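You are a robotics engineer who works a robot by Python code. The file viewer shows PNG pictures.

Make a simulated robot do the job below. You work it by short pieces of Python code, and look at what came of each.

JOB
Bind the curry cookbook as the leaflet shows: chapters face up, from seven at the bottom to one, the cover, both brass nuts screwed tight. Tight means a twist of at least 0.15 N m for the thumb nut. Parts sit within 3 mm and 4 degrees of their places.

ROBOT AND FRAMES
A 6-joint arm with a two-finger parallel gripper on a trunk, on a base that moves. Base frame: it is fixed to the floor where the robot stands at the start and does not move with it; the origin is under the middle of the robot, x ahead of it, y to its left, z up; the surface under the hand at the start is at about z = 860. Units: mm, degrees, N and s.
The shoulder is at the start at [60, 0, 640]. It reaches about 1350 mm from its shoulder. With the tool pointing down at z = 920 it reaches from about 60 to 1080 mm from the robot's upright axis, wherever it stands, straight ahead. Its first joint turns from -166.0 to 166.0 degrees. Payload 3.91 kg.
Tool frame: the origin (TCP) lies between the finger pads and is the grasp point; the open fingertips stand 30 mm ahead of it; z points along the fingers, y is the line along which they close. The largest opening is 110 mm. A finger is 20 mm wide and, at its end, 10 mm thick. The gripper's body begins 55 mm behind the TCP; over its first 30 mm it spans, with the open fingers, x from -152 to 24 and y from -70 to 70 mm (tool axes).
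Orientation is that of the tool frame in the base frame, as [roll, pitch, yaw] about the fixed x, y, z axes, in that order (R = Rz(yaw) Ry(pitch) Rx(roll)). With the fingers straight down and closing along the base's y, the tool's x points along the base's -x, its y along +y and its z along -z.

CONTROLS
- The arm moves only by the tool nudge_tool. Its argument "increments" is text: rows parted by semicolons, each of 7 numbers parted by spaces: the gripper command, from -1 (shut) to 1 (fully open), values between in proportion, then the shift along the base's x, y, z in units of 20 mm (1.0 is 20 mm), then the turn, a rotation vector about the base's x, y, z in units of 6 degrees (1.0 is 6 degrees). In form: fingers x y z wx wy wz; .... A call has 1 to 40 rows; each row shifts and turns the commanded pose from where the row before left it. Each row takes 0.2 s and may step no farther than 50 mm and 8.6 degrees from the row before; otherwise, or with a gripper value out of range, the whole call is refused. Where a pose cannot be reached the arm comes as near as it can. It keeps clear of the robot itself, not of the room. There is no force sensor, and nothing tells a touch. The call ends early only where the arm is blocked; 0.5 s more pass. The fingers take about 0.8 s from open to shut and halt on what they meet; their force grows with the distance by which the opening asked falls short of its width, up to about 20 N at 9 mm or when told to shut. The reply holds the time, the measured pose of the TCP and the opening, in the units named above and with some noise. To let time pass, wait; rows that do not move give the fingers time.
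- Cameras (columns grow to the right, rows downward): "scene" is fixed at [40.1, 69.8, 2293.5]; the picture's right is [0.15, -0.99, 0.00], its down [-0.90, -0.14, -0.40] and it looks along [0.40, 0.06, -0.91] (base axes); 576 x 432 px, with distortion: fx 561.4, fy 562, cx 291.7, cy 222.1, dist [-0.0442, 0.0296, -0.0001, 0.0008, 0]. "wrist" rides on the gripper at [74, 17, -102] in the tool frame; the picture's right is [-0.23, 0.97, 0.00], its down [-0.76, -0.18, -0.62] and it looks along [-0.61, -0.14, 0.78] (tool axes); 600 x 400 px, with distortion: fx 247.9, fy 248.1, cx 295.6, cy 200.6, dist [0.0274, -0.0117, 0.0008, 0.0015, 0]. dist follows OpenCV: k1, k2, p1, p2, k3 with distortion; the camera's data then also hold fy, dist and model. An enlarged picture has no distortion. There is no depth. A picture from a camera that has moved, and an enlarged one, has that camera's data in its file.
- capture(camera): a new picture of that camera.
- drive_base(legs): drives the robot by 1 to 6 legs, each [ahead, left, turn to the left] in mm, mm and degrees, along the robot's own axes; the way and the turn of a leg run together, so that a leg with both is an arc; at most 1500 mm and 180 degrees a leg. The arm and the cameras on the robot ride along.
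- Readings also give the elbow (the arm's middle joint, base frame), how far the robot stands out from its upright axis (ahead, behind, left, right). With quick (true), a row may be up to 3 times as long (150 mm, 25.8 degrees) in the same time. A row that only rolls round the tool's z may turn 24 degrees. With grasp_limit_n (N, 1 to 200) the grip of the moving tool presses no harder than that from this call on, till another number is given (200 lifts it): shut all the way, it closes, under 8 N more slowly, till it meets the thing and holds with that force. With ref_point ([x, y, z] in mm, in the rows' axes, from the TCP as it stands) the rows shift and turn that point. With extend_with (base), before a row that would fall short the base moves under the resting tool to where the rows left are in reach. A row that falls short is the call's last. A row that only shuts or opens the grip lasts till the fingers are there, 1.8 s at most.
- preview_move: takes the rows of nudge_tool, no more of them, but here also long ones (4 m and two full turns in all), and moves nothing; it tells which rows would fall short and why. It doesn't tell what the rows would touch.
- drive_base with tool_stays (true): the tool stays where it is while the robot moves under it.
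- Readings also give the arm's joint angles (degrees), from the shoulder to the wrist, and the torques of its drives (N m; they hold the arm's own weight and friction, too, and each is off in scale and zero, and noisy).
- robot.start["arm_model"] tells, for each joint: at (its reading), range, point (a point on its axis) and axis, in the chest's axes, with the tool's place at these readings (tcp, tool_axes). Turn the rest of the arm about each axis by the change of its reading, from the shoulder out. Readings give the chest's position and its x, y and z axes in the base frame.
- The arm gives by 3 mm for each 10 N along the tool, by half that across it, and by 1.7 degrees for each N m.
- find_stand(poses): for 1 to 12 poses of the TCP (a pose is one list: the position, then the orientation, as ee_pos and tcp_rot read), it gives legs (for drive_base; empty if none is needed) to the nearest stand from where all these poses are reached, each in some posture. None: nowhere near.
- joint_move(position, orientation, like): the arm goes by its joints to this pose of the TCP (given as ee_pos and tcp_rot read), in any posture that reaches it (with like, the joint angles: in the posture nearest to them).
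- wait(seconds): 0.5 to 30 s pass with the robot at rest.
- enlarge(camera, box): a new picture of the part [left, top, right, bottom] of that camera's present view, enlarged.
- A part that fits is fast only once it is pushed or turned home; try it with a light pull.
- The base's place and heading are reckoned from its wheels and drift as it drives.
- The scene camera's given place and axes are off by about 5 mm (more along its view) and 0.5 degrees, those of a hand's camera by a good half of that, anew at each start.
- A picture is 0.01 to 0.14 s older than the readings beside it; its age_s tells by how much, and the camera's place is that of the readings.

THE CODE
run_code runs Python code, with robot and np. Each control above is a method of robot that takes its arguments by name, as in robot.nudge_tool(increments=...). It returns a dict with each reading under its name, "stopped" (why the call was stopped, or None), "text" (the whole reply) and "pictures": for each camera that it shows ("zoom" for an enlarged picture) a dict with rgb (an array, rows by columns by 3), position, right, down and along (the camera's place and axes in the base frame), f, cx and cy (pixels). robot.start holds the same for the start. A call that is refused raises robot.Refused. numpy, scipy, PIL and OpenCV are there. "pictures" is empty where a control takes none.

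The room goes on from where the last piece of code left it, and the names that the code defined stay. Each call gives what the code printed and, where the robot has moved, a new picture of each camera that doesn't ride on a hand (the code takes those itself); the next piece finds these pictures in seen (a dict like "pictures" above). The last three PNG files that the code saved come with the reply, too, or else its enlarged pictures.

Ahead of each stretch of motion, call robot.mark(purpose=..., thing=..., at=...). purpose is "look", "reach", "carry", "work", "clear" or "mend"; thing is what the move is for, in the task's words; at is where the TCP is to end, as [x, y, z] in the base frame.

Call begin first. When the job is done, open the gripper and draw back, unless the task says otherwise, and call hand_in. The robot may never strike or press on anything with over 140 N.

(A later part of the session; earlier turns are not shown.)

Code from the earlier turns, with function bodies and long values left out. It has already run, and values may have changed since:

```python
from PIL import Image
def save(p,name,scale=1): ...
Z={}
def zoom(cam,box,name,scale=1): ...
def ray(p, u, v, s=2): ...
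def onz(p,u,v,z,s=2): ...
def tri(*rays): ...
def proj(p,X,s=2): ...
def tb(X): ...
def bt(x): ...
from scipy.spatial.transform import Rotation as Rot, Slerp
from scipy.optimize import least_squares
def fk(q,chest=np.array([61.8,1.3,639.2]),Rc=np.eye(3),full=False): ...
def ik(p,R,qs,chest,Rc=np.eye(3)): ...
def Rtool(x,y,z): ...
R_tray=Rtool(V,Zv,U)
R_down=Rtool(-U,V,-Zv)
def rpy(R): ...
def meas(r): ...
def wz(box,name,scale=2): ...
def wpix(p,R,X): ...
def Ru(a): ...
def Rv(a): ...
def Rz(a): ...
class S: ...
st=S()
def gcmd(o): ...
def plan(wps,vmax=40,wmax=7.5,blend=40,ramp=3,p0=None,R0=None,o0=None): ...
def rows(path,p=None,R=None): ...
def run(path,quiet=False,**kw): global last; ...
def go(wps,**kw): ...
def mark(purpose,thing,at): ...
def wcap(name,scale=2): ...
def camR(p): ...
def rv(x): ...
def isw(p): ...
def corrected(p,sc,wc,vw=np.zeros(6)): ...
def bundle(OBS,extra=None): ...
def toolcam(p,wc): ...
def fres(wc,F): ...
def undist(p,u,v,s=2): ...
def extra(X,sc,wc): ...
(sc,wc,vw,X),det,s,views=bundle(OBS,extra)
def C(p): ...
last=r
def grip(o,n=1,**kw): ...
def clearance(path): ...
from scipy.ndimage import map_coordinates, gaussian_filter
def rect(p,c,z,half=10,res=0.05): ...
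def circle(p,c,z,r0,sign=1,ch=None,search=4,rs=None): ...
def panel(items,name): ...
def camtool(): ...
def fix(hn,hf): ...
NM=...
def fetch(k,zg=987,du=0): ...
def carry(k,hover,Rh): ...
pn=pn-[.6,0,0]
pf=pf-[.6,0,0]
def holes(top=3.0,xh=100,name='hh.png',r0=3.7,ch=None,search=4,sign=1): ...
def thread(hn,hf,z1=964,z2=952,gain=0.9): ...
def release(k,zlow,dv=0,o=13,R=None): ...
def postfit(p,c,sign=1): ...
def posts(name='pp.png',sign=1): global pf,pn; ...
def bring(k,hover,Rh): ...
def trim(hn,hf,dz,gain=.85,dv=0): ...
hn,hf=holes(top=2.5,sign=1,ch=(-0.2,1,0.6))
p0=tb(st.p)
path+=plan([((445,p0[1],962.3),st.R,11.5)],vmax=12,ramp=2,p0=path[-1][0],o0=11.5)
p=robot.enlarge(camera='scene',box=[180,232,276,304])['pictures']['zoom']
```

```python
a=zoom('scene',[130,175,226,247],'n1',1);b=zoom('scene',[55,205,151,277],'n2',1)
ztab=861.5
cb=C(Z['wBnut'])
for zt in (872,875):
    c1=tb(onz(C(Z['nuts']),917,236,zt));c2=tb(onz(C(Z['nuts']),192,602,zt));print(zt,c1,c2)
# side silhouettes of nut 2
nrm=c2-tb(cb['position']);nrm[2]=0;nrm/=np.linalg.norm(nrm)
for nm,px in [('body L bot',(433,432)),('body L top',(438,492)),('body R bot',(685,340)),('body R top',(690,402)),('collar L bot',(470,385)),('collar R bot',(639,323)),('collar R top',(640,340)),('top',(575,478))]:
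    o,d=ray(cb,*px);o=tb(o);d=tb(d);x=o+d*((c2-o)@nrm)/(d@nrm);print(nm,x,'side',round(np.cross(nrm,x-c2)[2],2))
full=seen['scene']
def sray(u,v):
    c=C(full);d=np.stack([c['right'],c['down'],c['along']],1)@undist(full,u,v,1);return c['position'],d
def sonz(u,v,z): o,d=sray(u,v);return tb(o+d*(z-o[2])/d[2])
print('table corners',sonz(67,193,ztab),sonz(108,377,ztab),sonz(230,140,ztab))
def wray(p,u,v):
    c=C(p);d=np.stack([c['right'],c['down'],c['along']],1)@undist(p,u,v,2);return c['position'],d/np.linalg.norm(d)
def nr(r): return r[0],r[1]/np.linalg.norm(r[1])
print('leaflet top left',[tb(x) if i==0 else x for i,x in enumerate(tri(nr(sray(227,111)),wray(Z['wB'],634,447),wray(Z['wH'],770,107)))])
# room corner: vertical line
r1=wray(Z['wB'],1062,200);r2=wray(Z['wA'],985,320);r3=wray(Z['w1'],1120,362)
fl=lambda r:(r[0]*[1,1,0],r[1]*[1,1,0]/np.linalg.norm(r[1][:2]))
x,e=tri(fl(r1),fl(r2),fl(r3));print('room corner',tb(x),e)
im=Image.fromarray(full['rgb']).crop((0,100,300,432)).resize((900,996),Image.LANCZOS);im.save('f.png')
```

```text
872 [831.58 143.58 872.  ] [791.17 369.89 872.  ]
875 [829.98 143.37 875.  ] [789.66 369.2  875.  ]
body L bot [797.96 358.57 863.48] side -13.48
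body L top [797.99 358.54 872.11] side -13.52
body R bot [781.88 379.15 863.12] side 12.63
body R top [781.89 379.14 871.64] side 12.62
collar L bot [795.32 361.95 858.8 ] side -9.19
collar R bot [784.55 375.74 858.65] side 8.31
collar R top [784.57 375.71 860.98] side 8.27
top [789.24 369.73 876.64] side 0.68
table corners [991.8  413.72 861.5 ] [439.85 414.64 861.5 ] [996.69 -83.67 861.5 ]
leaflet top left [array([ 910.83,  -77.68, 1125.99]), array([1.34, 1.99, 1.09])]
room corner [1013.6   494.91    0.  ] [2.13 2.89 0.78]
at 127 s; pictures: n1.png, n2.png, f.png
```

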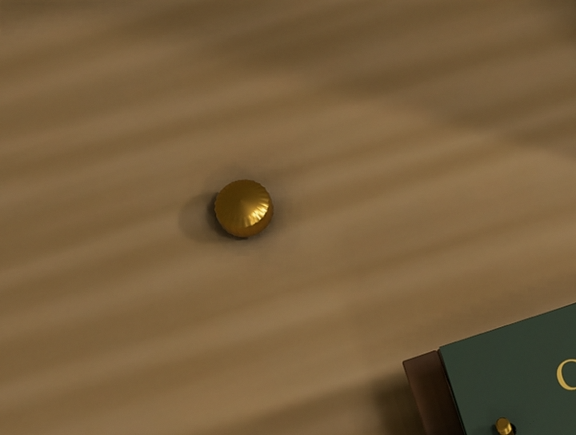

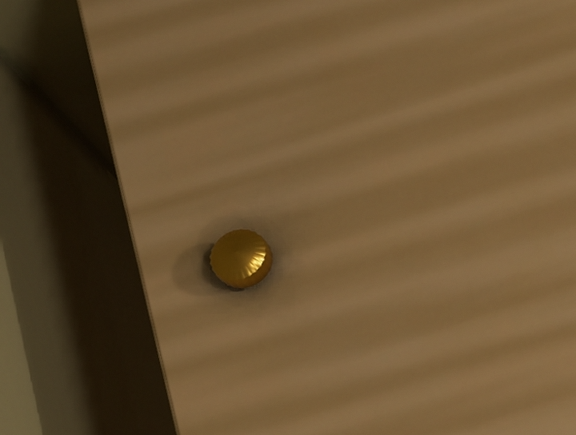

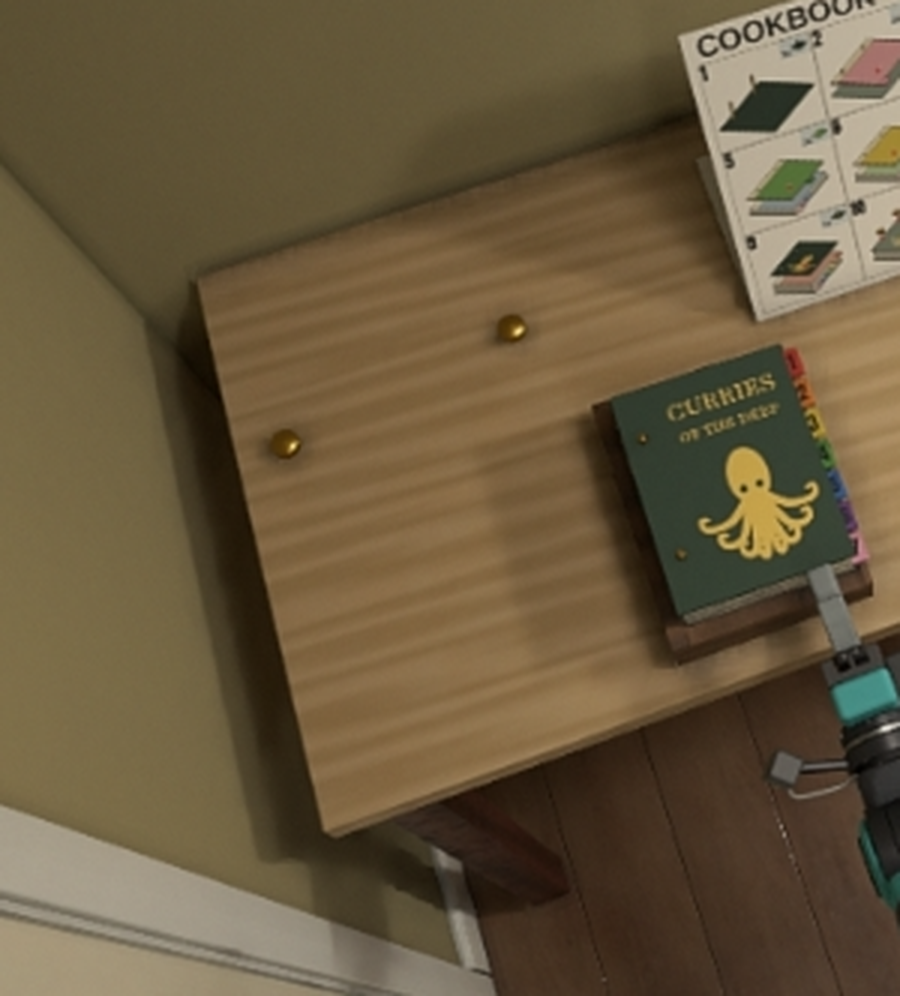

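```python
chest=np.array(last['chest position']);Rc=np.array(last['chest axes']).T
GP=np.array([[x,y,z] for x,y,z in [(10,20,30),(-10,20,30),(10,-20,30),(-10,-20,30),(24,60,-55),(24,-60,-55),(-24,60,-55),(-24,-60,-55),(-152,30,-55),(-152,-30,-55),(-152,30,-130),(-152,-30,-130),(98,38,-80),(98,-5,-80),(55,38,-80),(55,-5,-80)]],float)
def boxd(Q,lo,hi): return np.linalg.norm(np.maximum(0,np.maximum(np.array(lo)-Q,Q-np.array(hi))),axis=1).min()
def envd(p,R):
    Q=tb(p+GP@R.T)
    leaf=min(boxd(Q,(762+(z-861)*.56,-500,0),(1000,-75,z+20)) for z in np.arange(861,1126,20))
    return dict(book=boxd(Q,(473,-95,0),(712,94,961)),table=boxd(Q,(441,-900,800),(1000,415,861.5)),leaf=leaf,wall=min((1013-Q[:,0]).min(),(495-Q[:,1]).min()))
def chk(poses):
    d=[envd(*x[:2]) for x in poses];return {k:round(min(e[k] for e in d),1) for k in d[0]}
qn=np.array(last['joint angles'])
Rn1=Rz(90)@R_down
qN,e=ik(bt((830.5,143.5,960)),Rn1,[-38,35,0,55,0,88,-80],chest,Rc);print(qN,e)
for start in [(445,-41,962),(450,-35,1030),(470,-30,1060)]:
    qs,e=ik(bt(start),st.R,qn,chest,Rc)
    P_=[fk(qs+(qN-qs)*s,chest,Rc) for s in np.linspace(0,1,41)]
    print(start,qs,chk(P_));print(np.array([tb(x[0]) for x in P_[::4]]).T)
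```

```text
[-39.01  44.16   0.    36.94  -0.04  98.98 -79.96] 2.5560363058331365e-13
(445, -41, 962) [-26.8  -14.87   0.   138.38  -4.06 -33.52  88.34] {'book': np.float64(0.0), 'table': np.float64(50.7), 'leaf': np.float64(90.1), 'wall': np.float64(97.5)}
[[445.   521.54 590.71 651.86 704.46 748.13 782.68 808.02 824.26 831.63 830.5 ]
 [-41.   -33.43 -22.25  -7.76   9.68  29.56  51.31  74.28  97.78 121.09 143.5 ]
 [962.   974.41 982.54 986.95 988.19 986.85 983.49 978.64 972.83 966.49 960.  ]]
(450, -35, 1030) [-27.75 -17.7    0.   132.72  -3.07 -24.99  87.74] {'book': np.float64(28.4), 'table': np.float64(68.5), 'leaf': np.float64(110.2), 'wall': np.float64(105.5)}
[[ 450.    520.99  585.84  643.87  694.51  737.38  772.2   798.84  817.32  827.79  830.5 ]
 [ -35.    -26.14  -14.24    0.44   17.53   36.61   57.19   78.74  100.69  122.46  143.5 ]
 [1030.   1040.2  1044.87 1044.61 1040.06 1031.91 1020.82 1007.46  992.48  976.48  960.  ]]
(470, -30, 1060) [-28.53 -16.65   0.   128.63  -1.38 -21.93  86.24] {'book': np.float64(49.0), 'table': np.float64(68.5), 'leaf': np.float64(114.8), 'wall': np.float64(105.6)}
[[ 470.    537.64  599.25  654.23  702.09  742.52  775.3   800.37  817.8   827.75  830.5 ]
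 [ -30.    -19.33   -6.19    9.13   26.25   44.79   64.32   84.39  104.57  124.41  143.5 ]
 [1060.   1066.56 1067.65 1063.92 1056.04 1044.71 1030.64 1014.5   996.95  978.6   960.  ]]
at 127 s; pictures: none, as the robot has not moved
```

```python
mark('reach','first brass nut',(830.5,143.5,895))
Rl=Ru(-22)@R_tray
qs,e=ik(bt((452,-35,1032)),Rl,qn,chest,Rc)
pN=bt((830.5,143.5,950));qN,e=ik(pN,Rn1,qN,chest,Rc)
c_=chk([fk(qs+(qN-qs)*s,chest,Rc) for s in np.linspace(0,1,41)]);print(c_)
assert min(c_.values())>20
go([((446,-39,995),Ru(-12)@R_tray,28),((452,-35,1032),Rl,44)])
r=robot.joint_move(position=[float(x) for x in pN],orientation=[float(x) for x in rpy(Rn1)],like=[float(x) for x in qN]);last=r
print(r['text']);st.p,st.R=pN,Rn1
pm,Rm=meas(r);print(tb(pm-pN),np.degrees(Rot.from_matrix(Rm@Rn1.T).as_rotvec()))
w=wcap('wN1');print(tb(camtool()[0]))
px=proj(C(w),bt((830.5,143.5,872)),1);print(px)
wz([int(px[0])-50,int(px[1])-33,int(px[0])+50,int(px[1])+33],'wN1z')
```

```text
{'book': np.float64(30.5), 'table': np.float64(58.5), 'leaf': np.float64(108.8), 'wall': np.float64(113.5)}
t 128.9 n 6 cmd [ 452.  -35. 1032.] err [ 2.72 -0.47  1.2 ] rot err [-0.1   0.19  0.32] open 43.5 q [-27.4, -17.8, 0.0, 132.1, -4.3, -24.3, 71.7] stopped None
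clock: 134.2
ee_pos: [653.0, 532.2, 950.0]
tcp_rot: [-179.9, 0.0, -60.6]
opening: 43.5
joint angles: [-39.0, 42.6, 0.0, 40.0, -0.1, 97.0, -80.0]
joint torques: [0.67, -85.65, 1.81, -25.54, 0.11, 0.14, -0.26]
elbow: [232.6, 186.4, 1047.5]
robot x, y, heading: [-162.0, -92.6, 0.3]
stands out: [882.0, 304.0, 774.0, 305.0]
chest position: [-100.2, -85.3, 640.0]
chest axes: [[1.0, 0.0059, -0.005], [-0.006, 1.0, -0.0033], [0.005, 0.0034, 1.0]]
[-0.59  1.05  0.  ] [ 0.05 -0.09  0.1 ]
[830.76 142.3  951.42]
[298.18 129.15]
at 134 s; pictures: scene, wN1.png, wN1z.png
```

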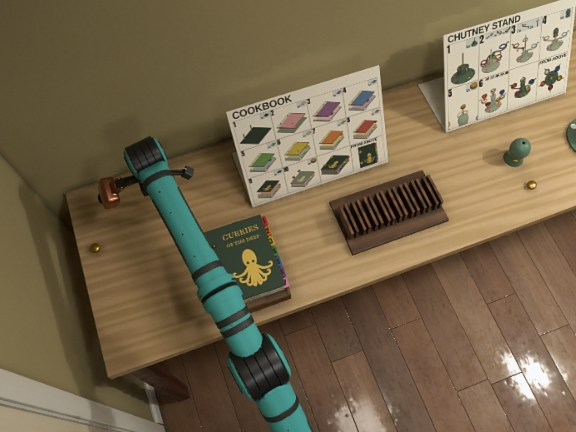

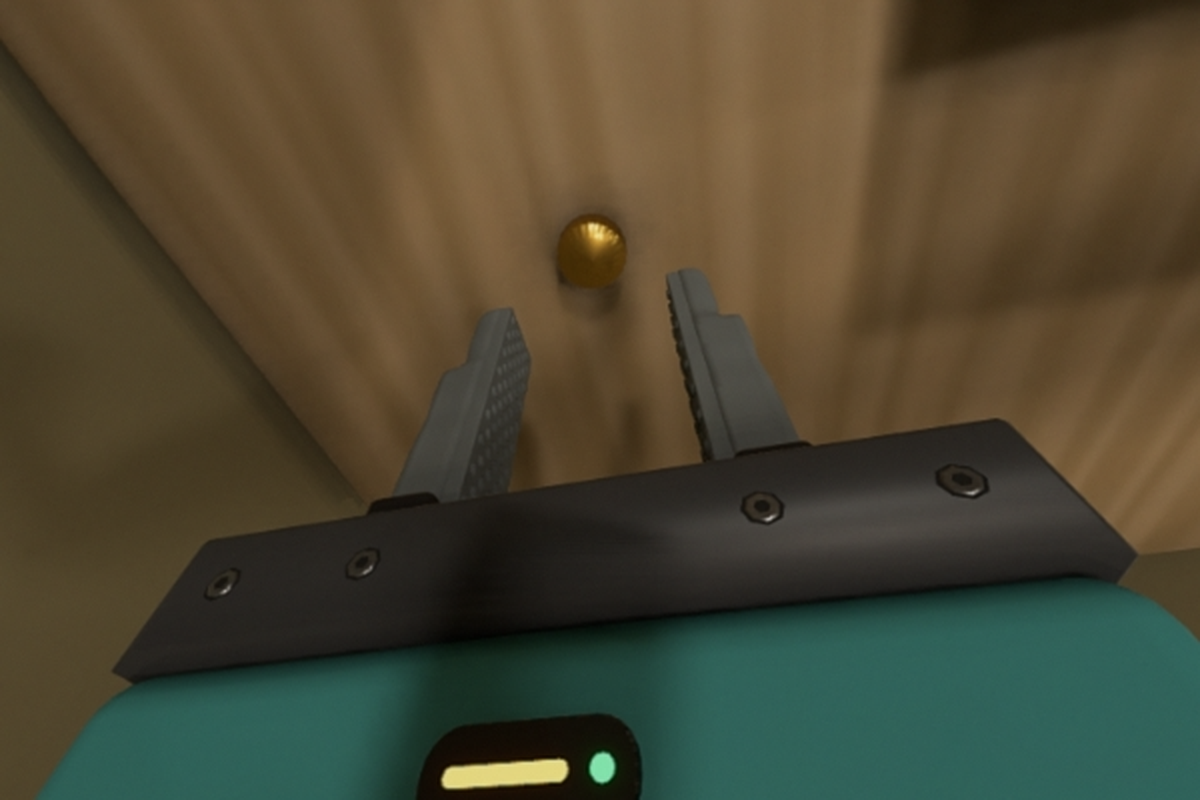

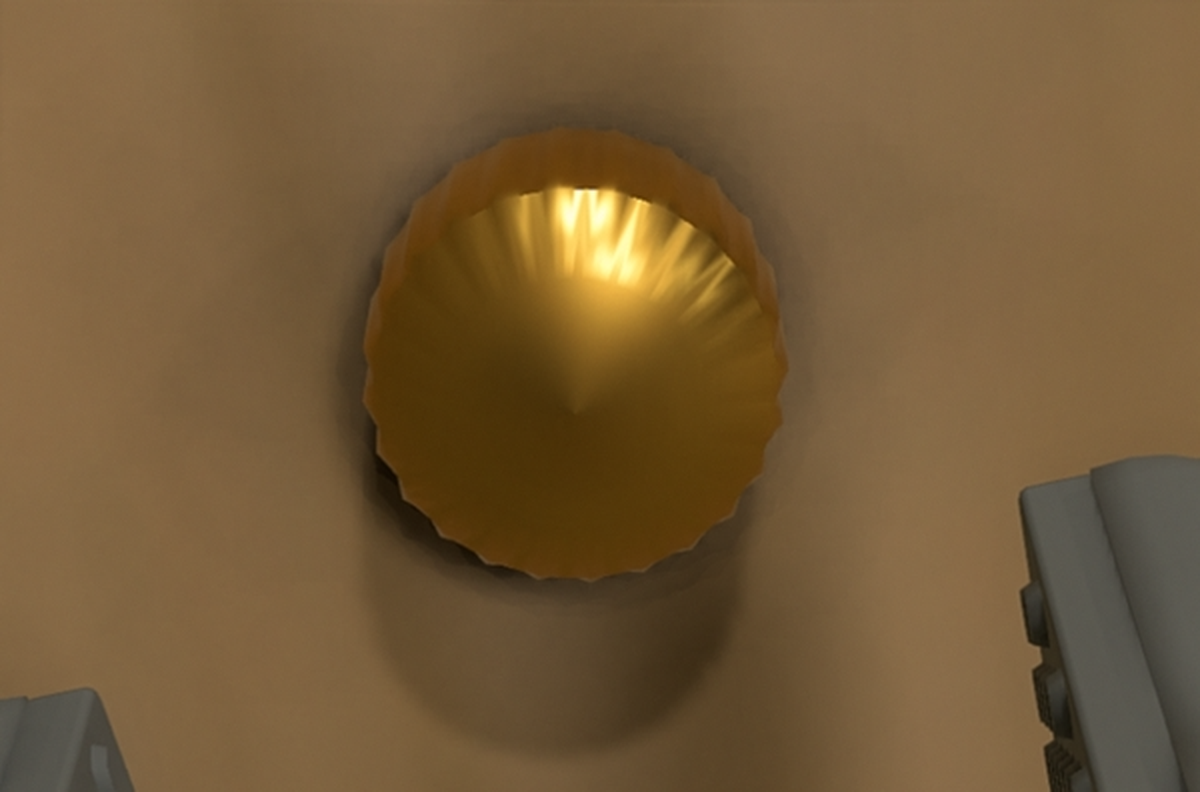

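```python
cw=C(Z['wN1z'])
x,e=tri(ray(cw,576,411),ray(C(Z['n1']),243.5,205,1));print('apex',tb(x),e)
rim=[(364,400),(378,452),(404,500),(441,539),(487,565),(539,579),(591,581),(643,572),(692,550),(733,517),(763,475),(782,427),(788,375),(731,261),(651,201),(606,189),(556,187),(508,196),(466,217)]
low=[(411,205),(452,165),(499,141),(555,128),(617,131),(672,152),(716,180)]
def cfit(Q):
    A=np.c_[2*Q[:,:2],np.ones(len(Q))];s=np.linalg.lstsq(A,(Q[:,:2]**2).sum(1),rcond=None)[0];r=np.sqrt(s[2]+s[:2]@s[:2]);return s[:2],r,np.std(np.linalg.norm(Q[:,:2]-s[:2],axis=1))
for z in (870,872,874,876):
    print(z,cfit(np.array([tb(onz(cw,*q,z)) for q in rim[:13]])),cfit(np.array([tb(onz(cw,*q,z)) for q in rim])),tb(onz(cw,576,411,z+3)))
for z in (862,864,866): print(z,cfit(np.array([tb(onz(cw,*q,z)) for q in low])))
print(circle(Z['n1'],(831,143.5),872,13,sign=1,ch=(0,0,1),search=3))
```

```text
apex [832.02 143.46 872.61] [0.53 0.53]
870 (array([832.3 , 143.42]), np.float64(13.425579737253793), np.float64(0.05680481127070484)) (array([832.41, 143.89]), np.float64(13.108990687869403), np.float64(0.1698912358967275)) [832.31 143.77 873.  ]
872 (array([832.11, 142.63]), np.float64(13.277379437062576), np.float64(0.05617776273791757)) (array([832.21, 143.08]), np.float64(12.964285104017616), np.float64(0.16801586569746788)) [832.11 142.96 875.  ]
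874 (array([831.91, 141.83]), np.float64(13.129179136979241), np.float64(0.055550714204944306)) (array([832.01, 142.28]), np.float64(12.819579520194), np.float64(0.16614049549825263)) [831.91 142.14 877.  ]
876 (array([831.72, 141.03]), np.float64(12.980978836819155), np.float64(0.054923665672161004)) (array([831.82, 141.48]), np.float64(12.67487393633064), np.float64(0.16426512529899953)) [831.71 141.33 879.  ]
862 (array([832.39, 143.46]), np.float64(13.594027477154402), np.float64(0.03861820788405326))
864 (array([832.2, 142.7]), np.float64(13.45031338056922), np.float64(0.03820994176367161))
866 (array([832.01, 141.94]), np.float64(13.30659928420663), np.float64(0.03780167564289657))
(array([832.53, 143.27,  12.94]), np.float64(3.2388928987902172))
at 134 s; pictures: none, as the robot has not moved
```

```python
p=tb(st.p)+[1.1,-.6,-56.7]
go([(p+[0,0,12],st.R,40,None,5),(p,st.R,38,7)],vmax=25)
def nutview(name):
    pz=wz([245,130,345,215],name);return pz
nutview('wN1g');print(tb(camtool()[0]))
```

```text
t 136.7 n 7 cmd [831.6 142.9 893.3] err [-0.16 -0.93  1.5 ] rot err [-0.1  0.3  0.1] open 38.4 q [-38.9, 41.5, 0.0, 47.7, -0.1, 90.7, -80.0] stopped None
[833.25 142.39 896.46]
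at 137 s; pictures: scene, wN1g.png
```

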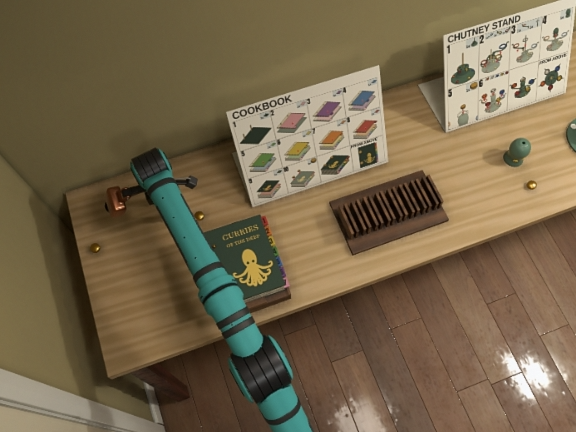

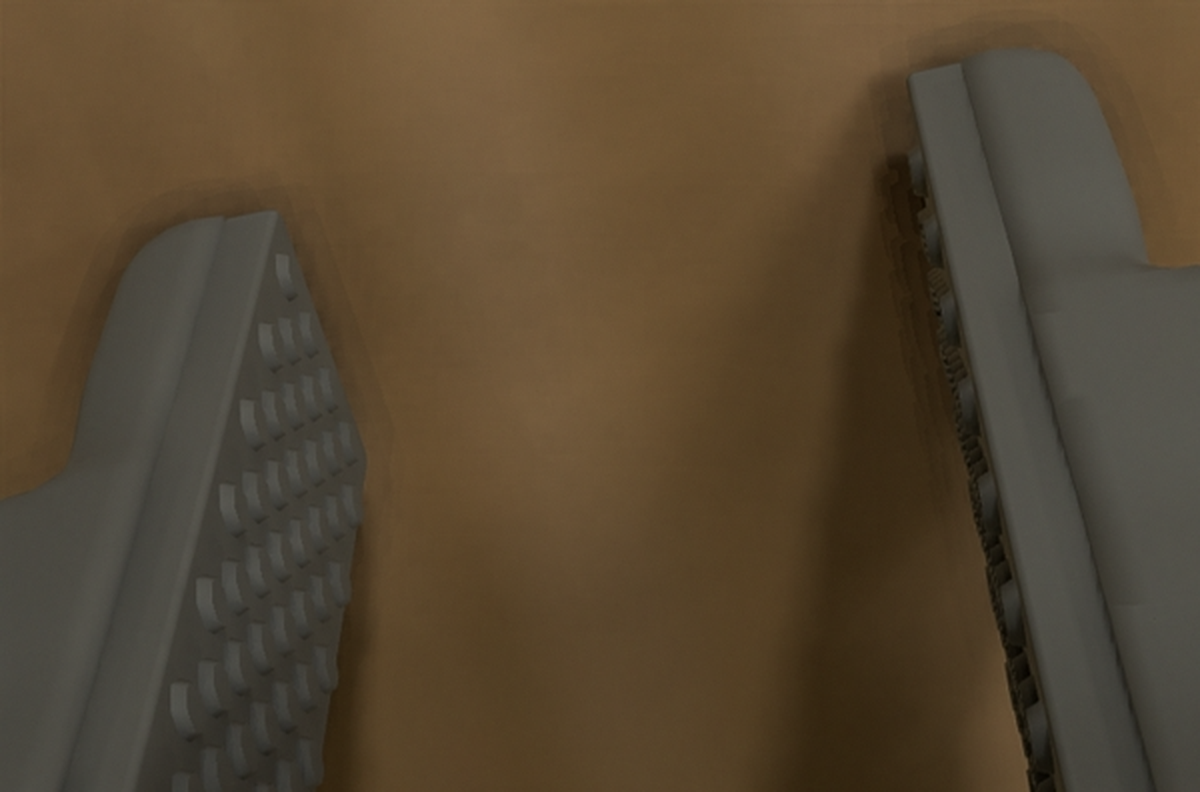

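```python
print(last['text'])
zoom('scene',[150,175,246,247],'n1b',2)
wcap('wN1c')
pth=plan([(p+[0,0,12],st.R,40,None,5),(p,st.R,38,7)],vmax=25,p0=pN,R0=Rn1,o0=44)
print('\n'.join(rows(pth,pN,Rn1)))
```

```text
clock: 136.7
ee_pos: [655.6, 530.7, 894.8]
tcp_rot: [179.7, -0.1, -60.6]
opening: 38.4
joint angles: [-38.9, 41.5, 0.0, 47.7, -0.1, 90.7, -80.0]
joint torques: [0.16, -85.25, 1.51, -26.18, 0.08, 0.23, -0.27]
elbow: [229.1, 184.2, 1054.0]
joints allow a turn about the tool's z of: [250.0, -90.0]
robot x, y, heading: [-162.0, -92.6, 0.3]
stands out: [884.0, 304.0, 774.0, 305.0]
chest position: [-100.2, -85.4, 640.0]
chest axes: [[1.0, 0.0059, -0.005], [-0.006, 1.0, -0.0033], [0.005, 0.0033, 1.0]]
-0.2051 0.00440 0.00005 -0.15691 0.00000 0.00000 0.00000
-0.2204 0.01319 0.00016 -0.47074 0.00000 0.00000 0.00000
-0.2453 0.02146 0.00026 -0.76577 0.00000 0.00000 0.00000
-0.2659 0.01764 0.00021 -0.63096 0.00000 0.00000 0.00000
-0.2815 0.00560 0.00007 -0.34999 0.00000 0.00000 0.00000
-0.2996 0.00034 0.00000 -0.30381 0.00000 0.00000 0.00000
-0.3091 0.00000 0.00000 -0.15681 0.00000 0.00000 0.00000
at 137 s; pictures: n1b.png, wN1c.png
```

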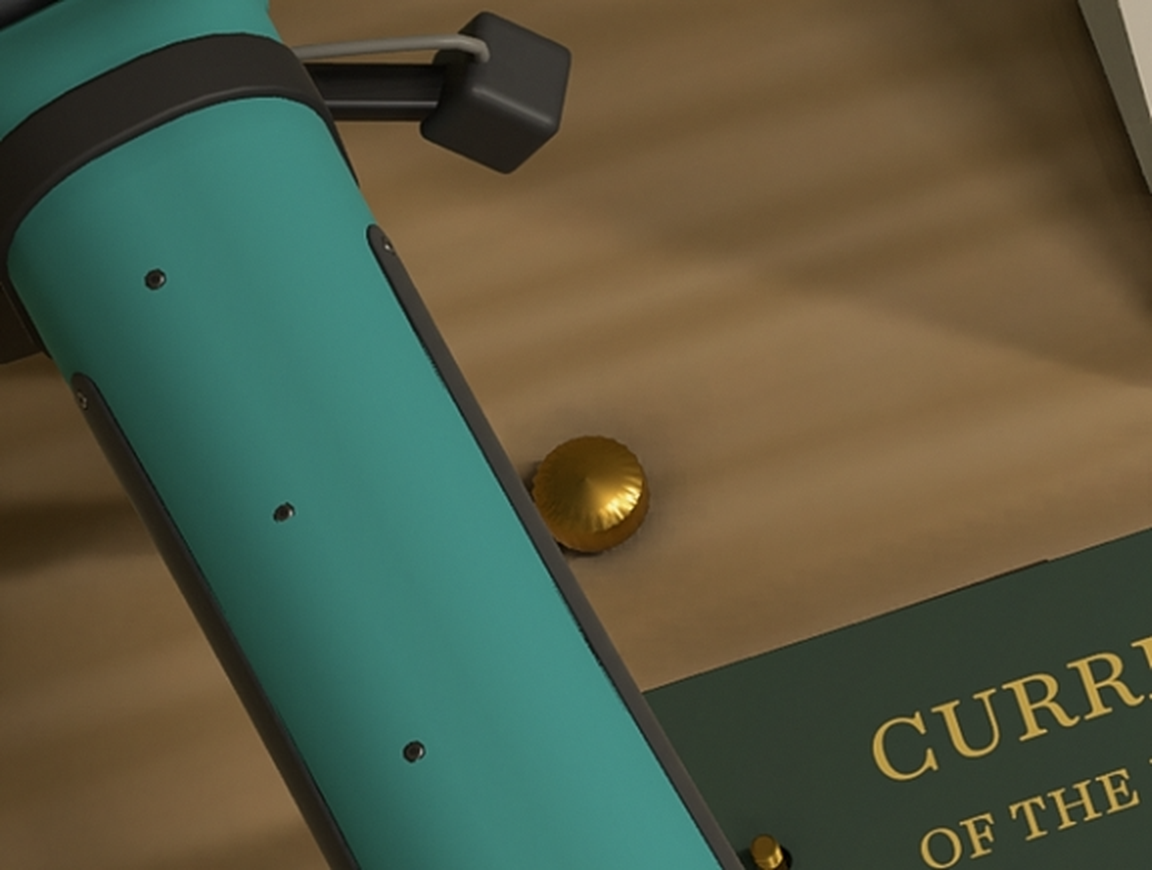

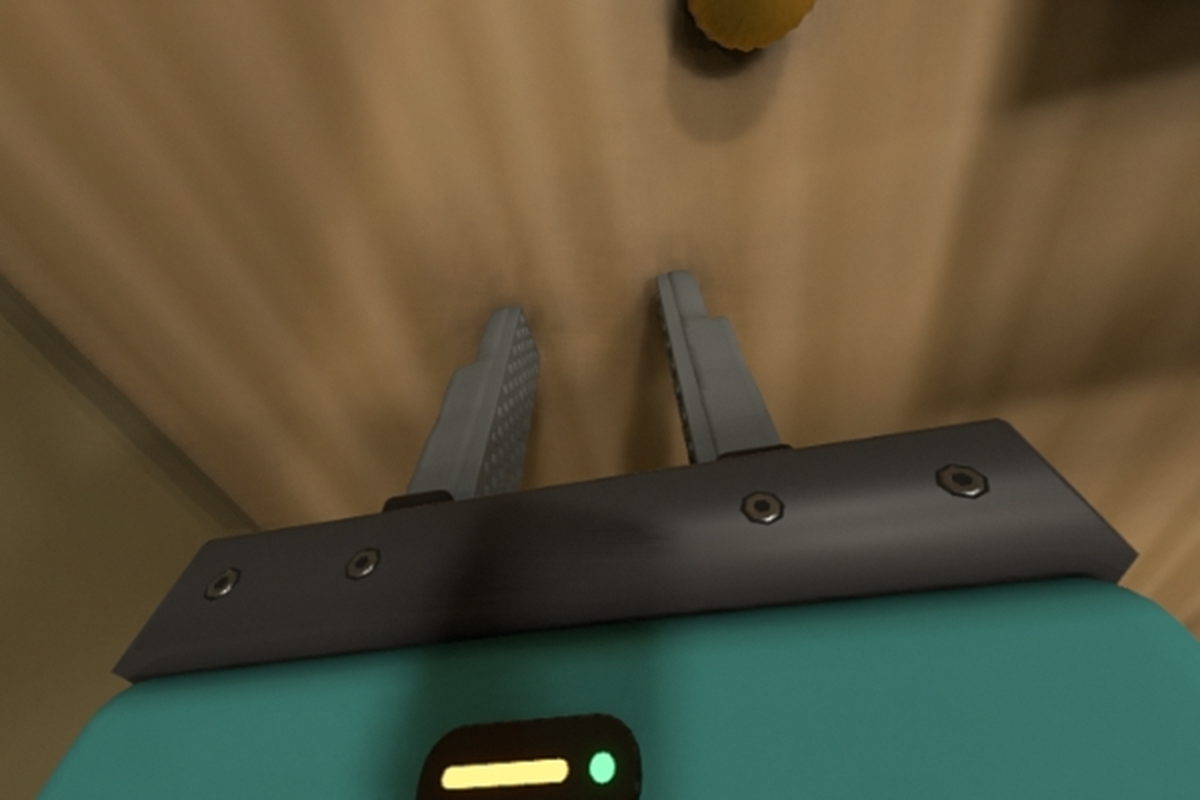

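```python
c1,s_=circle(Z['n1b'],tb(onz(C(Z['n1b']),588,484,874.5)),874.5,13,sign=1,ch=(0,0,1),search=2);print(c1,s_,tb(onz(C(Z['n1b']),588,483,877)))
n1=tb(onz(C(Z['n1b']),588,483,877))
mark('mend','first brass nut',(n1[0],n1[1],893))
p=tb(st.p)
path=plan([((p[0]-3,p[1]-5,p[2]+28),st.R,54,None,12),((n1[0],n1[1],922),st.R,54)],vmax=25)
path=[(a,b,54) for a,b,c in path];print(chk(path))
run(path)
wz([245,110,345,195],'wN1h');print(tb(camtool()[0]))
```

```text
[783.85  72.88  12.99] 3.5287846884434395 [783.46  72.82 877.  ]
{'book': np.float64(19.7), 'table': np.float64(5.2), 'leaf': np.float64(61.6), 'wall': np.float64(121.8)}
t 138.8 n 8 cmd [783.46  72.82 922.  ] err [ 1.94 -0.65  0.9 ] rot err [-0.1  0.3  0.1] open 54.3 q [-35.2, 34.0, 0.0, 57.9, -0.1, 88.1, -83.8] stopped None
[784.47  72.09 924.34]
at 139 s; pictures: scene, wN1h.png
```

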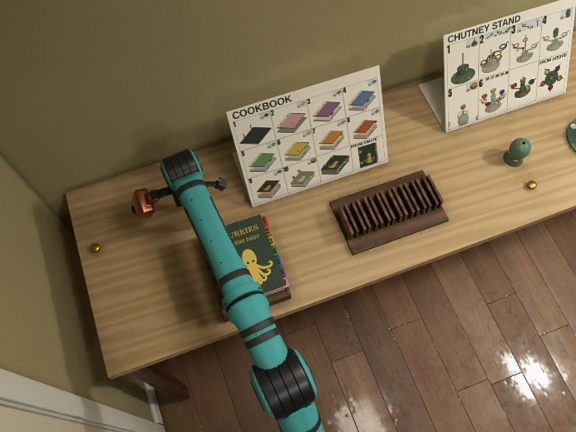

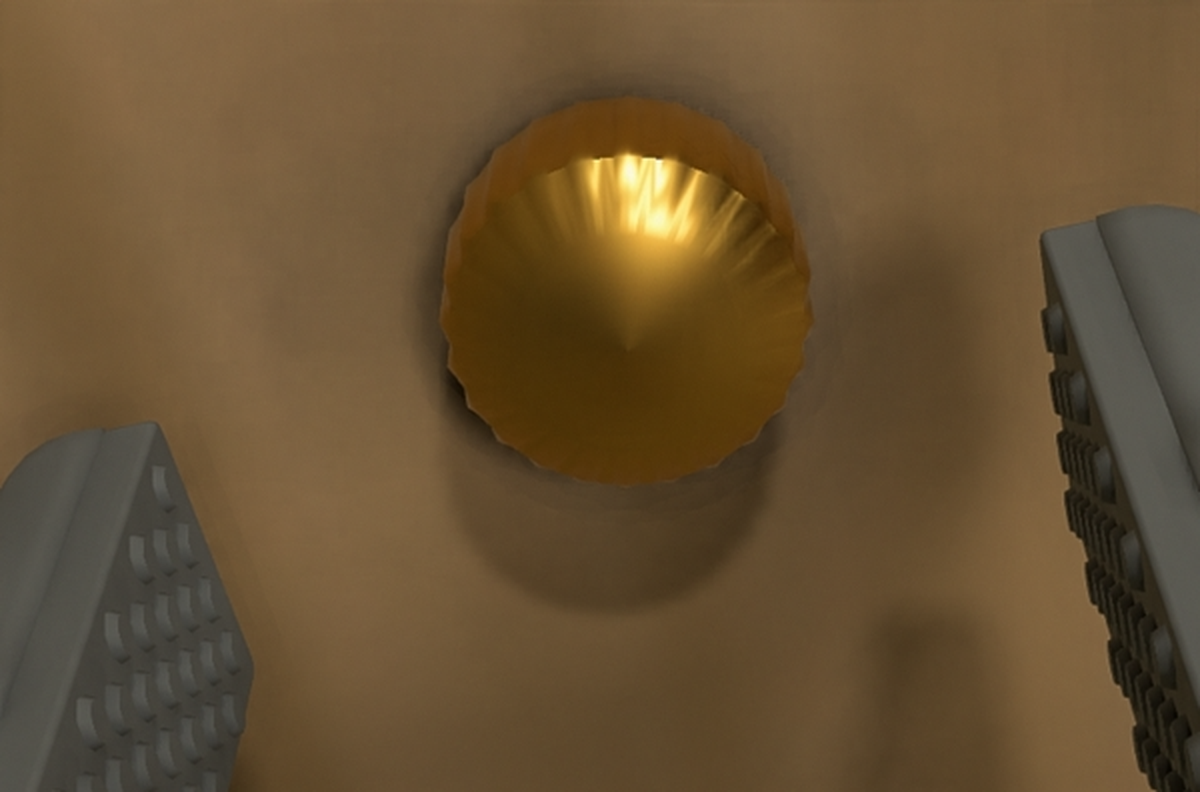

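```python
def nutfit(p,pts,r=13.1):
    c=toolcam(p,wc)
    def at(z): return cfit(np.array([onz(c,*q,z) for q in pts]))
    r0=at(20)[1];r1=at(60)[1];z=20+40*(r-r0)/(r1-r0);ctr,rr,sd=at(z);return np.r_[ctr,z],sd
nf,sd=nutfit(Z['wN1h'],[(441,320),(448,365),(468,407),(499,442),(537,467),(581,483),(627,487),(673,482),(716,466),(754,441),(784,407),(804,365),(812,320)])
pt,Rt=camtool();print(nf,sd,tb(pt+Rt@nf))
```

```text
[-0.42  0.14 51.1 ] 0.02704453942240212 [783.94  72.35 873.24]
at 139 s; pictures: none, as the robot has not moved
```

```python
mark('reach','first brass nut',tb(st.p+st.R@[nf[0],nf[1],30.3]))
go([(tb(st.p+st.R@[nf[0],nf[1],30.3]),st.R,54)],vmax=9,ramp=1.5)
wz([245,130,345,215],'wN1g');print(tb(camtool()[0]))
```

```text
t 140.2 n 5 cmd [783.32  73.24 891.7 ] err [0.93 0.15 2.5 ] rot err [-0.2  0.3  0.1] open 54.3 q [-35.2, 33.8, 0.0, 61.3, -0.2, 84.9, -83.7] stopped None
[782.64  71.67 893.25]
at 140 s; pictures: scene, wN1g.png
```

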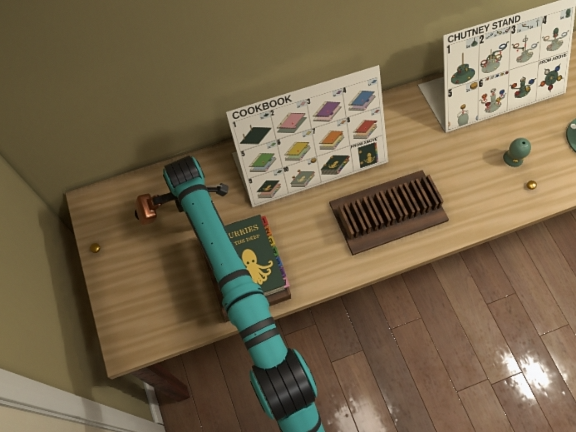

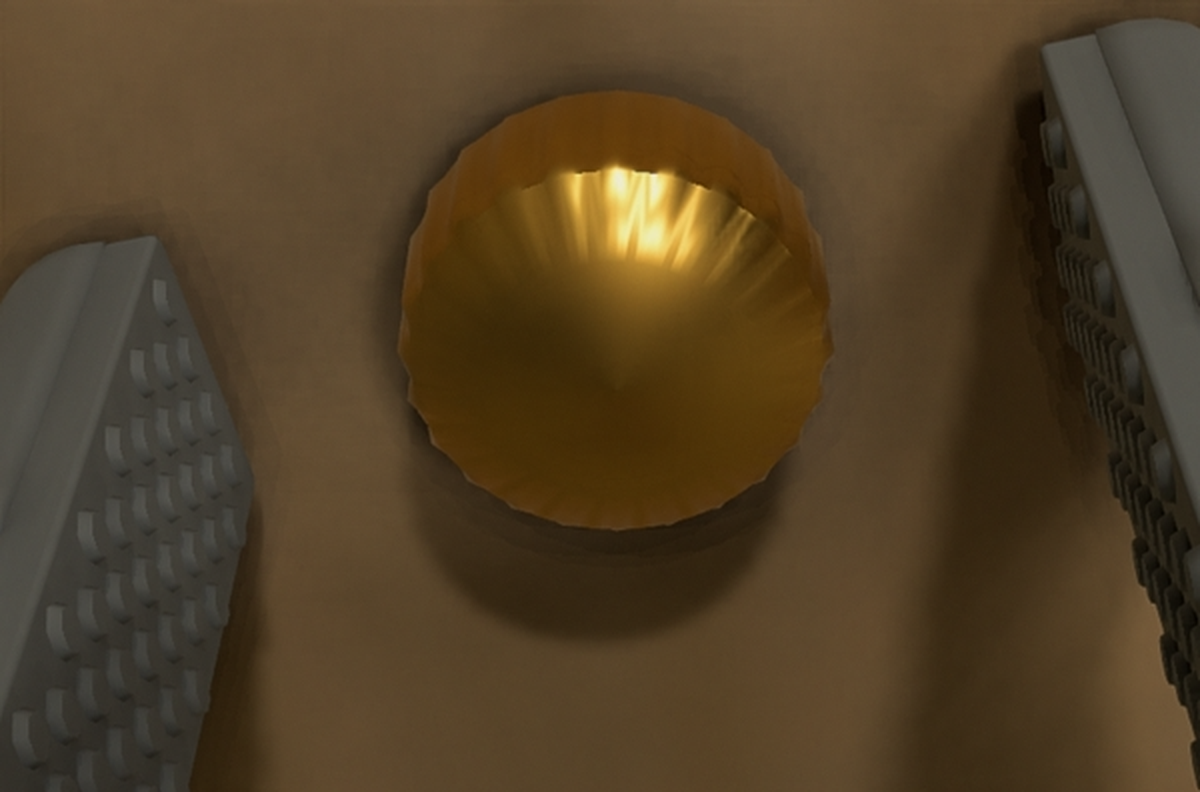

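```python
pts=[(398,351),(408,400),(432,444),(468,481),(512,509),(562,525),(615,531),(668,525),(719,508),(763,482),(798,445),(823,401),(833,351)]
for r_ in (13.0,13.1): print(nutfit(Z['wN1g'],pts,r_),nutfit(Z['wN1h'],[(441,320),(448,365),(468,407),(499,442),(537,467),(581,483),(627,487),(673,482),(716,466),(754,441),(784,407),(804,365),(812,320)],r_))
c=toolcam(Z['wN1g'],wc)
for px in [(156,237),(253,482),(1043,45)]: print(onz(c,*px,30))
```

```text
(array([ 1.02, -0.2 , 19.8 ]), np.float64(0.0240163293058317)) (array([ 0.13,  0.26, 49.95]), np.float64(0.026838092556583263))
(array([ 0.48, -0.32, 20.72]), np.float64(0.024201070300489146)) (array([-0.42,  0.14, 51.1 ]), np.float64(0.02704453942240212))
[  9.57 -27.82  30.  ]
[ -9.43 -27.73  30.  ]
[10.08 27.73 30.  ]
at 140 s; pictures: none, as the robot has not moved
```

```python
pg=st.p+st.R@[.6,-.3,0]
run([(pg,st.R,40),(pg,st.R,30),(pg,st.R,0)],grasp_limit_n=16)
wz([245,130,345,215],'wN1k')
assert 22<last['opening']<28
RS=Rz(170)@R_down
mark('carry','first brass nut',(pf[0],pf[1],990))
p=tb(st.p)
path=plan([(p+[0,0,10],st.R,0,10),(p+[-5,0,110],Rz(20)@st.R,0,None,40),((pf[0]-.8,pf[1],1026),RS,0)])
path.append(path[-1])
print(chk(path[3:]));print(robot.preview_move(increments='; '.join(rows(path)))['text'])
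run(path)
wcap('wF');wz([245,100,345,215],'wFz');print(tb(camtool()[0]))
```

```text
t 141.5 n 3 cmd [783.62  72.64 891.7 ] err [1.13 0.01 1.7 ] rot err [-0.  -0.1  0. ] open 25.1 q [-35.1, 33.6, 0.0, 61.7, 0.0, 84.4, -83.8] stopped None
{'book': np.float64(19.2), 'table': np.float64(71.1), 'leaf': np.float64(66.6), 'wall': np.float64(168.7)}
every row is in reach
t 144.9 n 16 cmd [ 645.5   59.5 1026. ] err [ 0.09 -0.03 -0.4 ] rot err [ 0.15  0.28 -0.1 ] open 25.0 q [-35.2, 18.5, 0.0, 71.4, 0.2, 90.2, -163.7] stopped None
[ 645.41   58.02 1025.86]
at 145 s; pictures: scene, wN1k.png, wF.png, wFz.png
```

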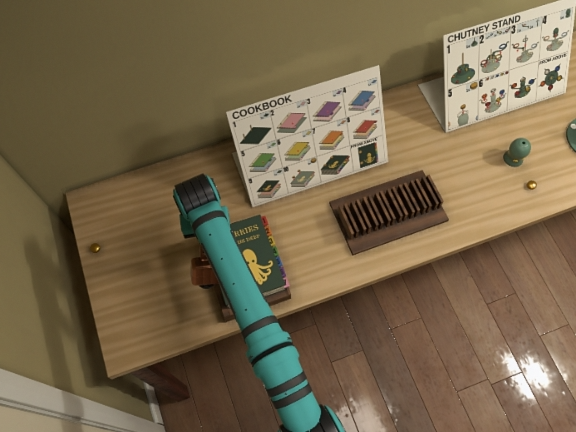

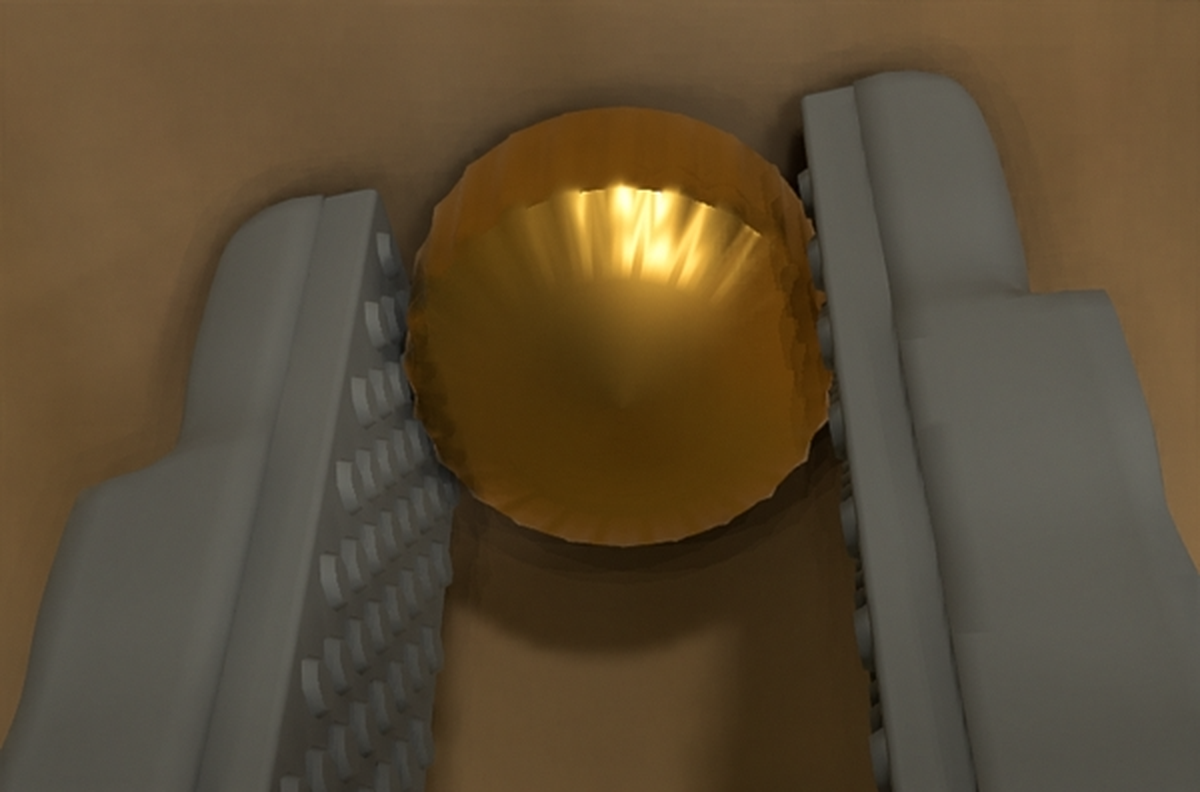

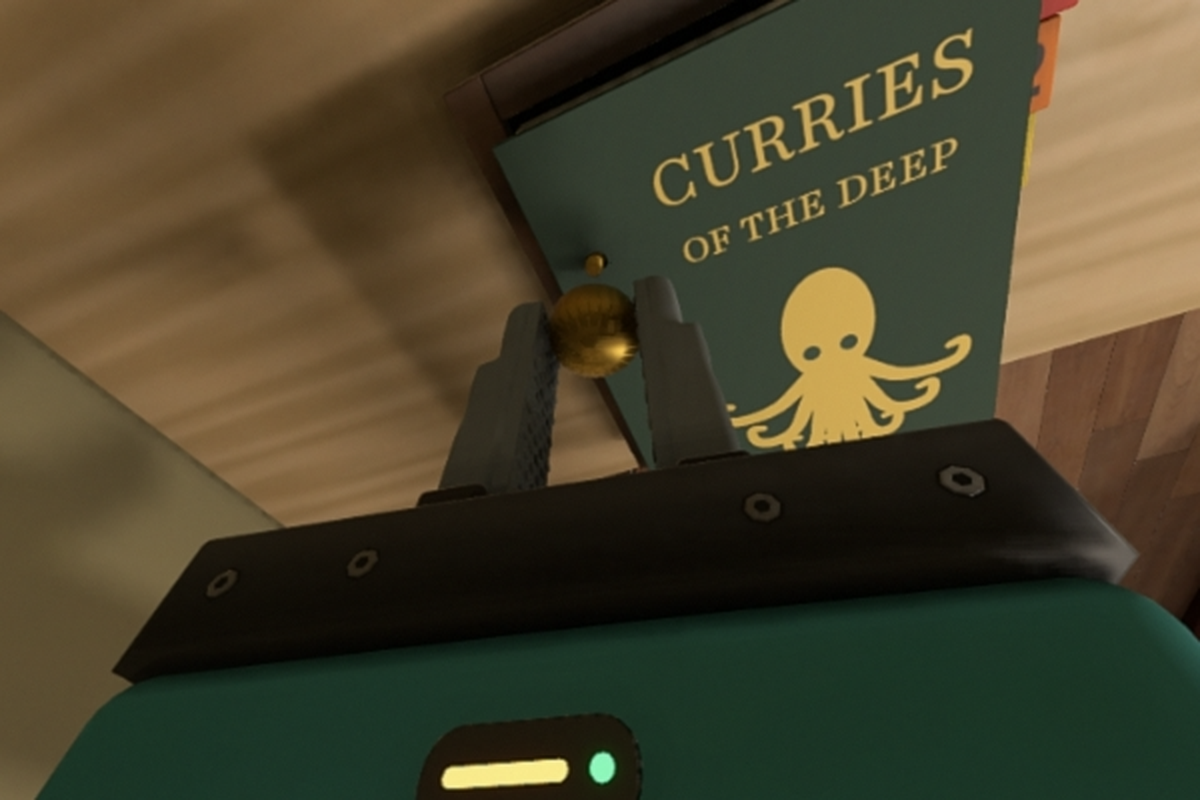

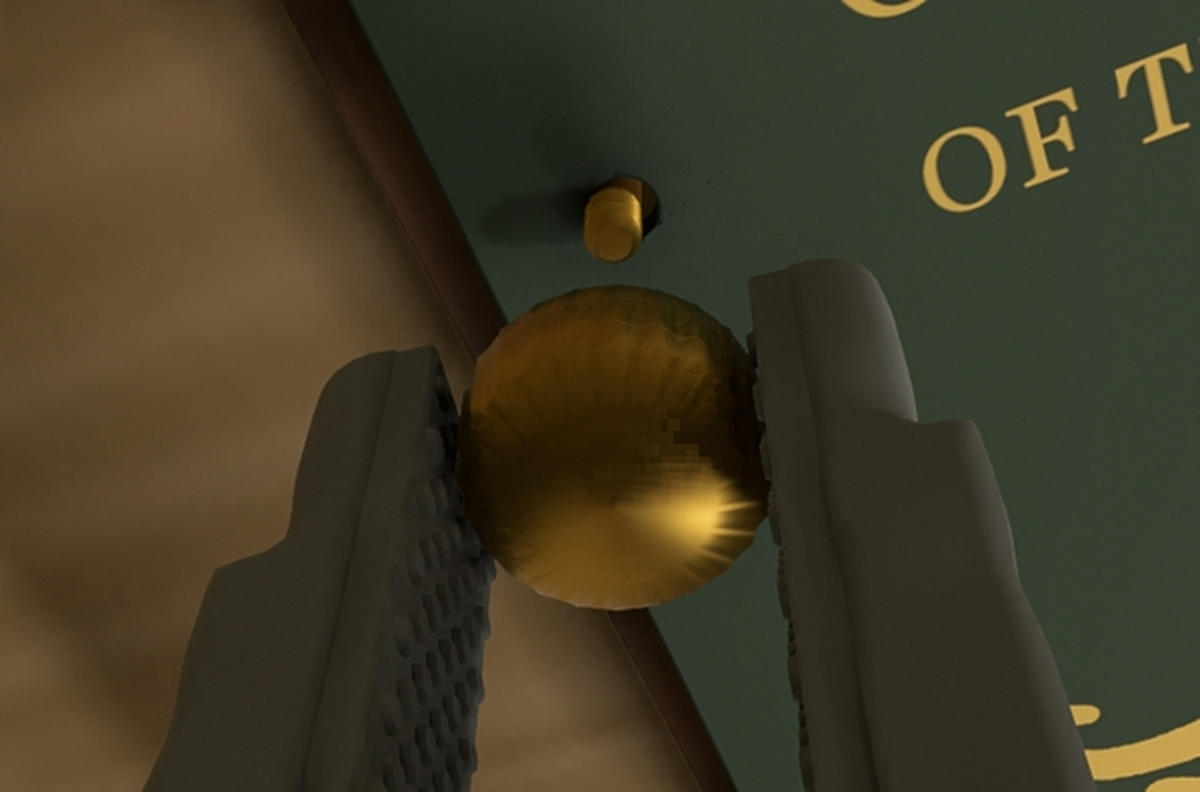

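```python
ZC=952.0
def yel(p,sig):
    I=p['rgb'].astype(float);y=gaussian_filter(I[...,0]-0.6*I[...,2],sig);return y
gu,gv=np.meshgrid(np.arange(520,685,.5),np.arange(-74,50,.5),indexing='ij')
G=bt(np.stack([gu,gv,gu*0+ZC],-1))
px=proj(C(Z['sO']),G,1);REF=map_coordinates(yel(Z['sO'],0.01),[px[...,1],px[...,0]],order=3)
REF=(REF-np.median(REF))/(np.percentile(REF,97)-np.median(REF))
def occl(o,Xt,opn):
    D=Xt-o;hit=np.zeros(len(Xt),bool)
    for lo,hi in [((-12,-opn/2-22,-55),(12,opn/2+22,32)),((-15,-15,15),(15,15,35)),((-152,-60,-120),(26,60,-53))]:
        t0=(np.array(lo)-o)/D;t1=(np.array(hi)-o)/D
        tn=np.minimum(t0,t1).max(1);tf=np.maximum(t0,t1).min(1);hit|=(tn<tf)&(tf>0)&(tn<1)
    return hit
def locate(verbose=True):
    """tool pose (base) from the cover's print"""
    pt,Rt=camtool();pm,Rm=meas(last);Rt=Rot.from_matrix([Rt,Rm]).mean().as_matrix()
    ps=[robot.enlarge(camera='wrist',box=b)['pictures']['zoom'] for b in ([0,0,330,220],[270,0,600,220])]
    x=np.zeros(6)
    for sig in (2.0,0.7):
        Rf=gaussian_filter(REF,sig/.5);gm=np.hypot(*np.gradient(Rf));sel=gm>0.15*gm.max();Xw=G[sel][::2];ref=Rf[sel][::2]
        data=[]
        for p in ps:
            c=toolcam(p,wc);Xt=(Xw-(pt+x[:3]))@(rv(x[3:])@Rt);q=proj(c,Xt,1);h,w=p['rgb'].shape[:2]
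            ok=(q[:,0]>8)&(q[:,0]<w-8)&(q[:,1]>8)&(q[:,1]<h-8)&~occl(c['position'],Xt,last['opening'])&((Xt-c['position'])@c['along']>0)
            if ok.sum()<50: continue
            dist=np.median((Xt[ok]-c['position'])@c['along'])
            data.append((c,yel(p,max(.3,np.hypot(sig,.35)*p['f']/dist)),Xw[ok],ref[ok]))
        def f(x):
            r=[]
            for c,I,Xk,rk in data:
                q=proj(c,(Xk-(pt+x[:3]))@(rv(x[3:])@Rt),1);v=map_coordinates(I,[q[:,1],q[:,0]],order=1,mode='nearest')
                A=np.c_[v,np.ones(len(v))];r.append((A@np.linalg.lstsq(A,rk,rcond=None)[0]-rk)/0.3)
            return np.concatenate(r+[x[3:]/0.08,x[:3]/5])
        s=least_squares(f,x,diff_step=None,x_scale=[1,1,1,.3,.3,.3],loss='soft_l1');x=s.x
    p_=pt+x[:3];R_=rv(x[3:])@Rt
    if verbose: print('located',tb(p_),'vs cmd',tb(p_-st.p),'tilt',tb(np.degrees(Rot.from_matrix(R_@st.R.T).as_rotvec())),'n',sum(len(d[3]) for d in data),'rms',round(np.std(s.fun)*.3,3))
    return p_,R_
pl,Rl=locate()
c=toolcam(Z['wFz'],wc);o,d=ray(c,613,242);o=pl+Rl@o;d=Rl@d;print('post by hand camera',tb(o+d*(960.4-o[2])/d[2]),'by scene',pf)
nf,sd=nutfit(Z['wN1k'],[(415,418),(439,462),(475,498),(519,525),(570,542),(624,547),(677,541),(728,524),(772,498),(807,460),(829,417)],13.05);print(nf,sd)
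print('apex then',onz(toolcam(Z['wN1k'],wc),623,408,nf[2]-2.5),'now',onz(toolcam(Z['wFz'],wc),614,505,nf[2]-2.5))
print('nut axis',tb(pl+Rl@[nf[0],nf[1],nf[2]+13.1]))
```

```text
located [ 647.14   58.74 1027.32] vs cmd [ 1.64 -0.76  1.32] tilt [ 0.08  0.26 -0.09] n 7285 rms 0.053
post by hand camera [646.41  59.45 960.4 ] by scene [646.3  59.5 960.4]
[-0.08 -0.02 19.52] 0.03817507832225994
apex then [-1.11 -0.19 17.02] now [-0.81 -0.36 17.02]
nut axis [646.92  58.81 994.71]
at 145 s; pictures: 244_zoom.png, 245_zoom.png
```

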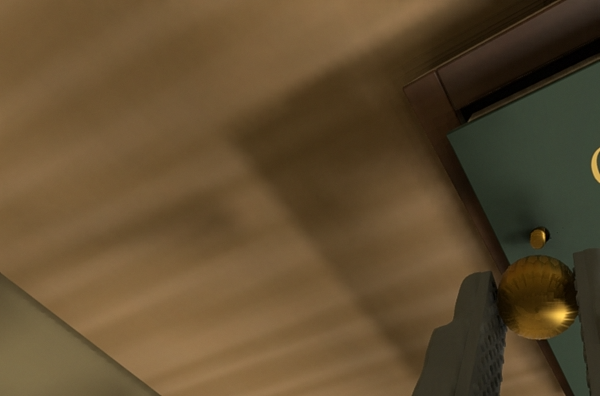

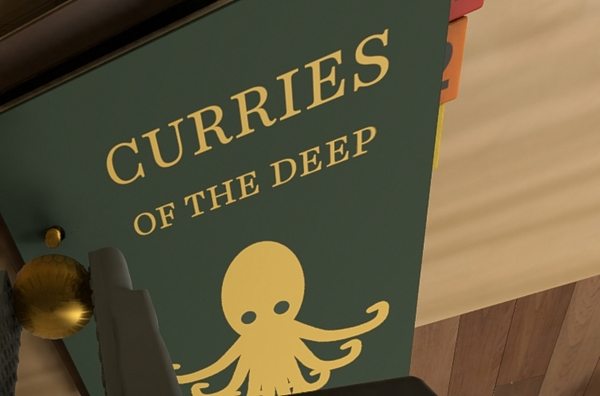

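```python
pf=np.array([646.35,59.5,960.4])
def nutpos(pl,Rl,nz=33.): return tb(pl+Rl@[0,0,nz])
e=pf-nutpos(pl,Rl);print(e)
tgt=tb(st.p)+[e[0],e[1],e[2]+2.5]
go([(tgt,Rv(-.15)@st.R,0)],vmax=10,ramp=1.5)
pl,Rl=locate();print('nut-post',nutpos(pl,Rl)-pf,last['joint torques'])
wz([245,130,345,215],'wFk')
```

```text
[ -0.64   0.72 -33.92]
t 146.4 n 5 cmd [644.86  60.22 994.58] err [-0.41 -0.34  0.22] rot err [-0.12  0.07 -0.  ] open 25.0 q [-35.3, 18.0, 0.0, 75.3, 0.0, 86.3, -163.6] stopped None
located [645.85  58.64 995.87] vs cmd [ 0.99 -1.58  1.3 ] tilt [-0.11  0.02 -0.09] n 5557 rms 0.045
nut-post [-0.43 -0.93  2.47] [0.46, -58.81, 1.44, -25.97, 0.05, 0.3, -0.35]
at 146 s; pictures: scene, wFk.png
```

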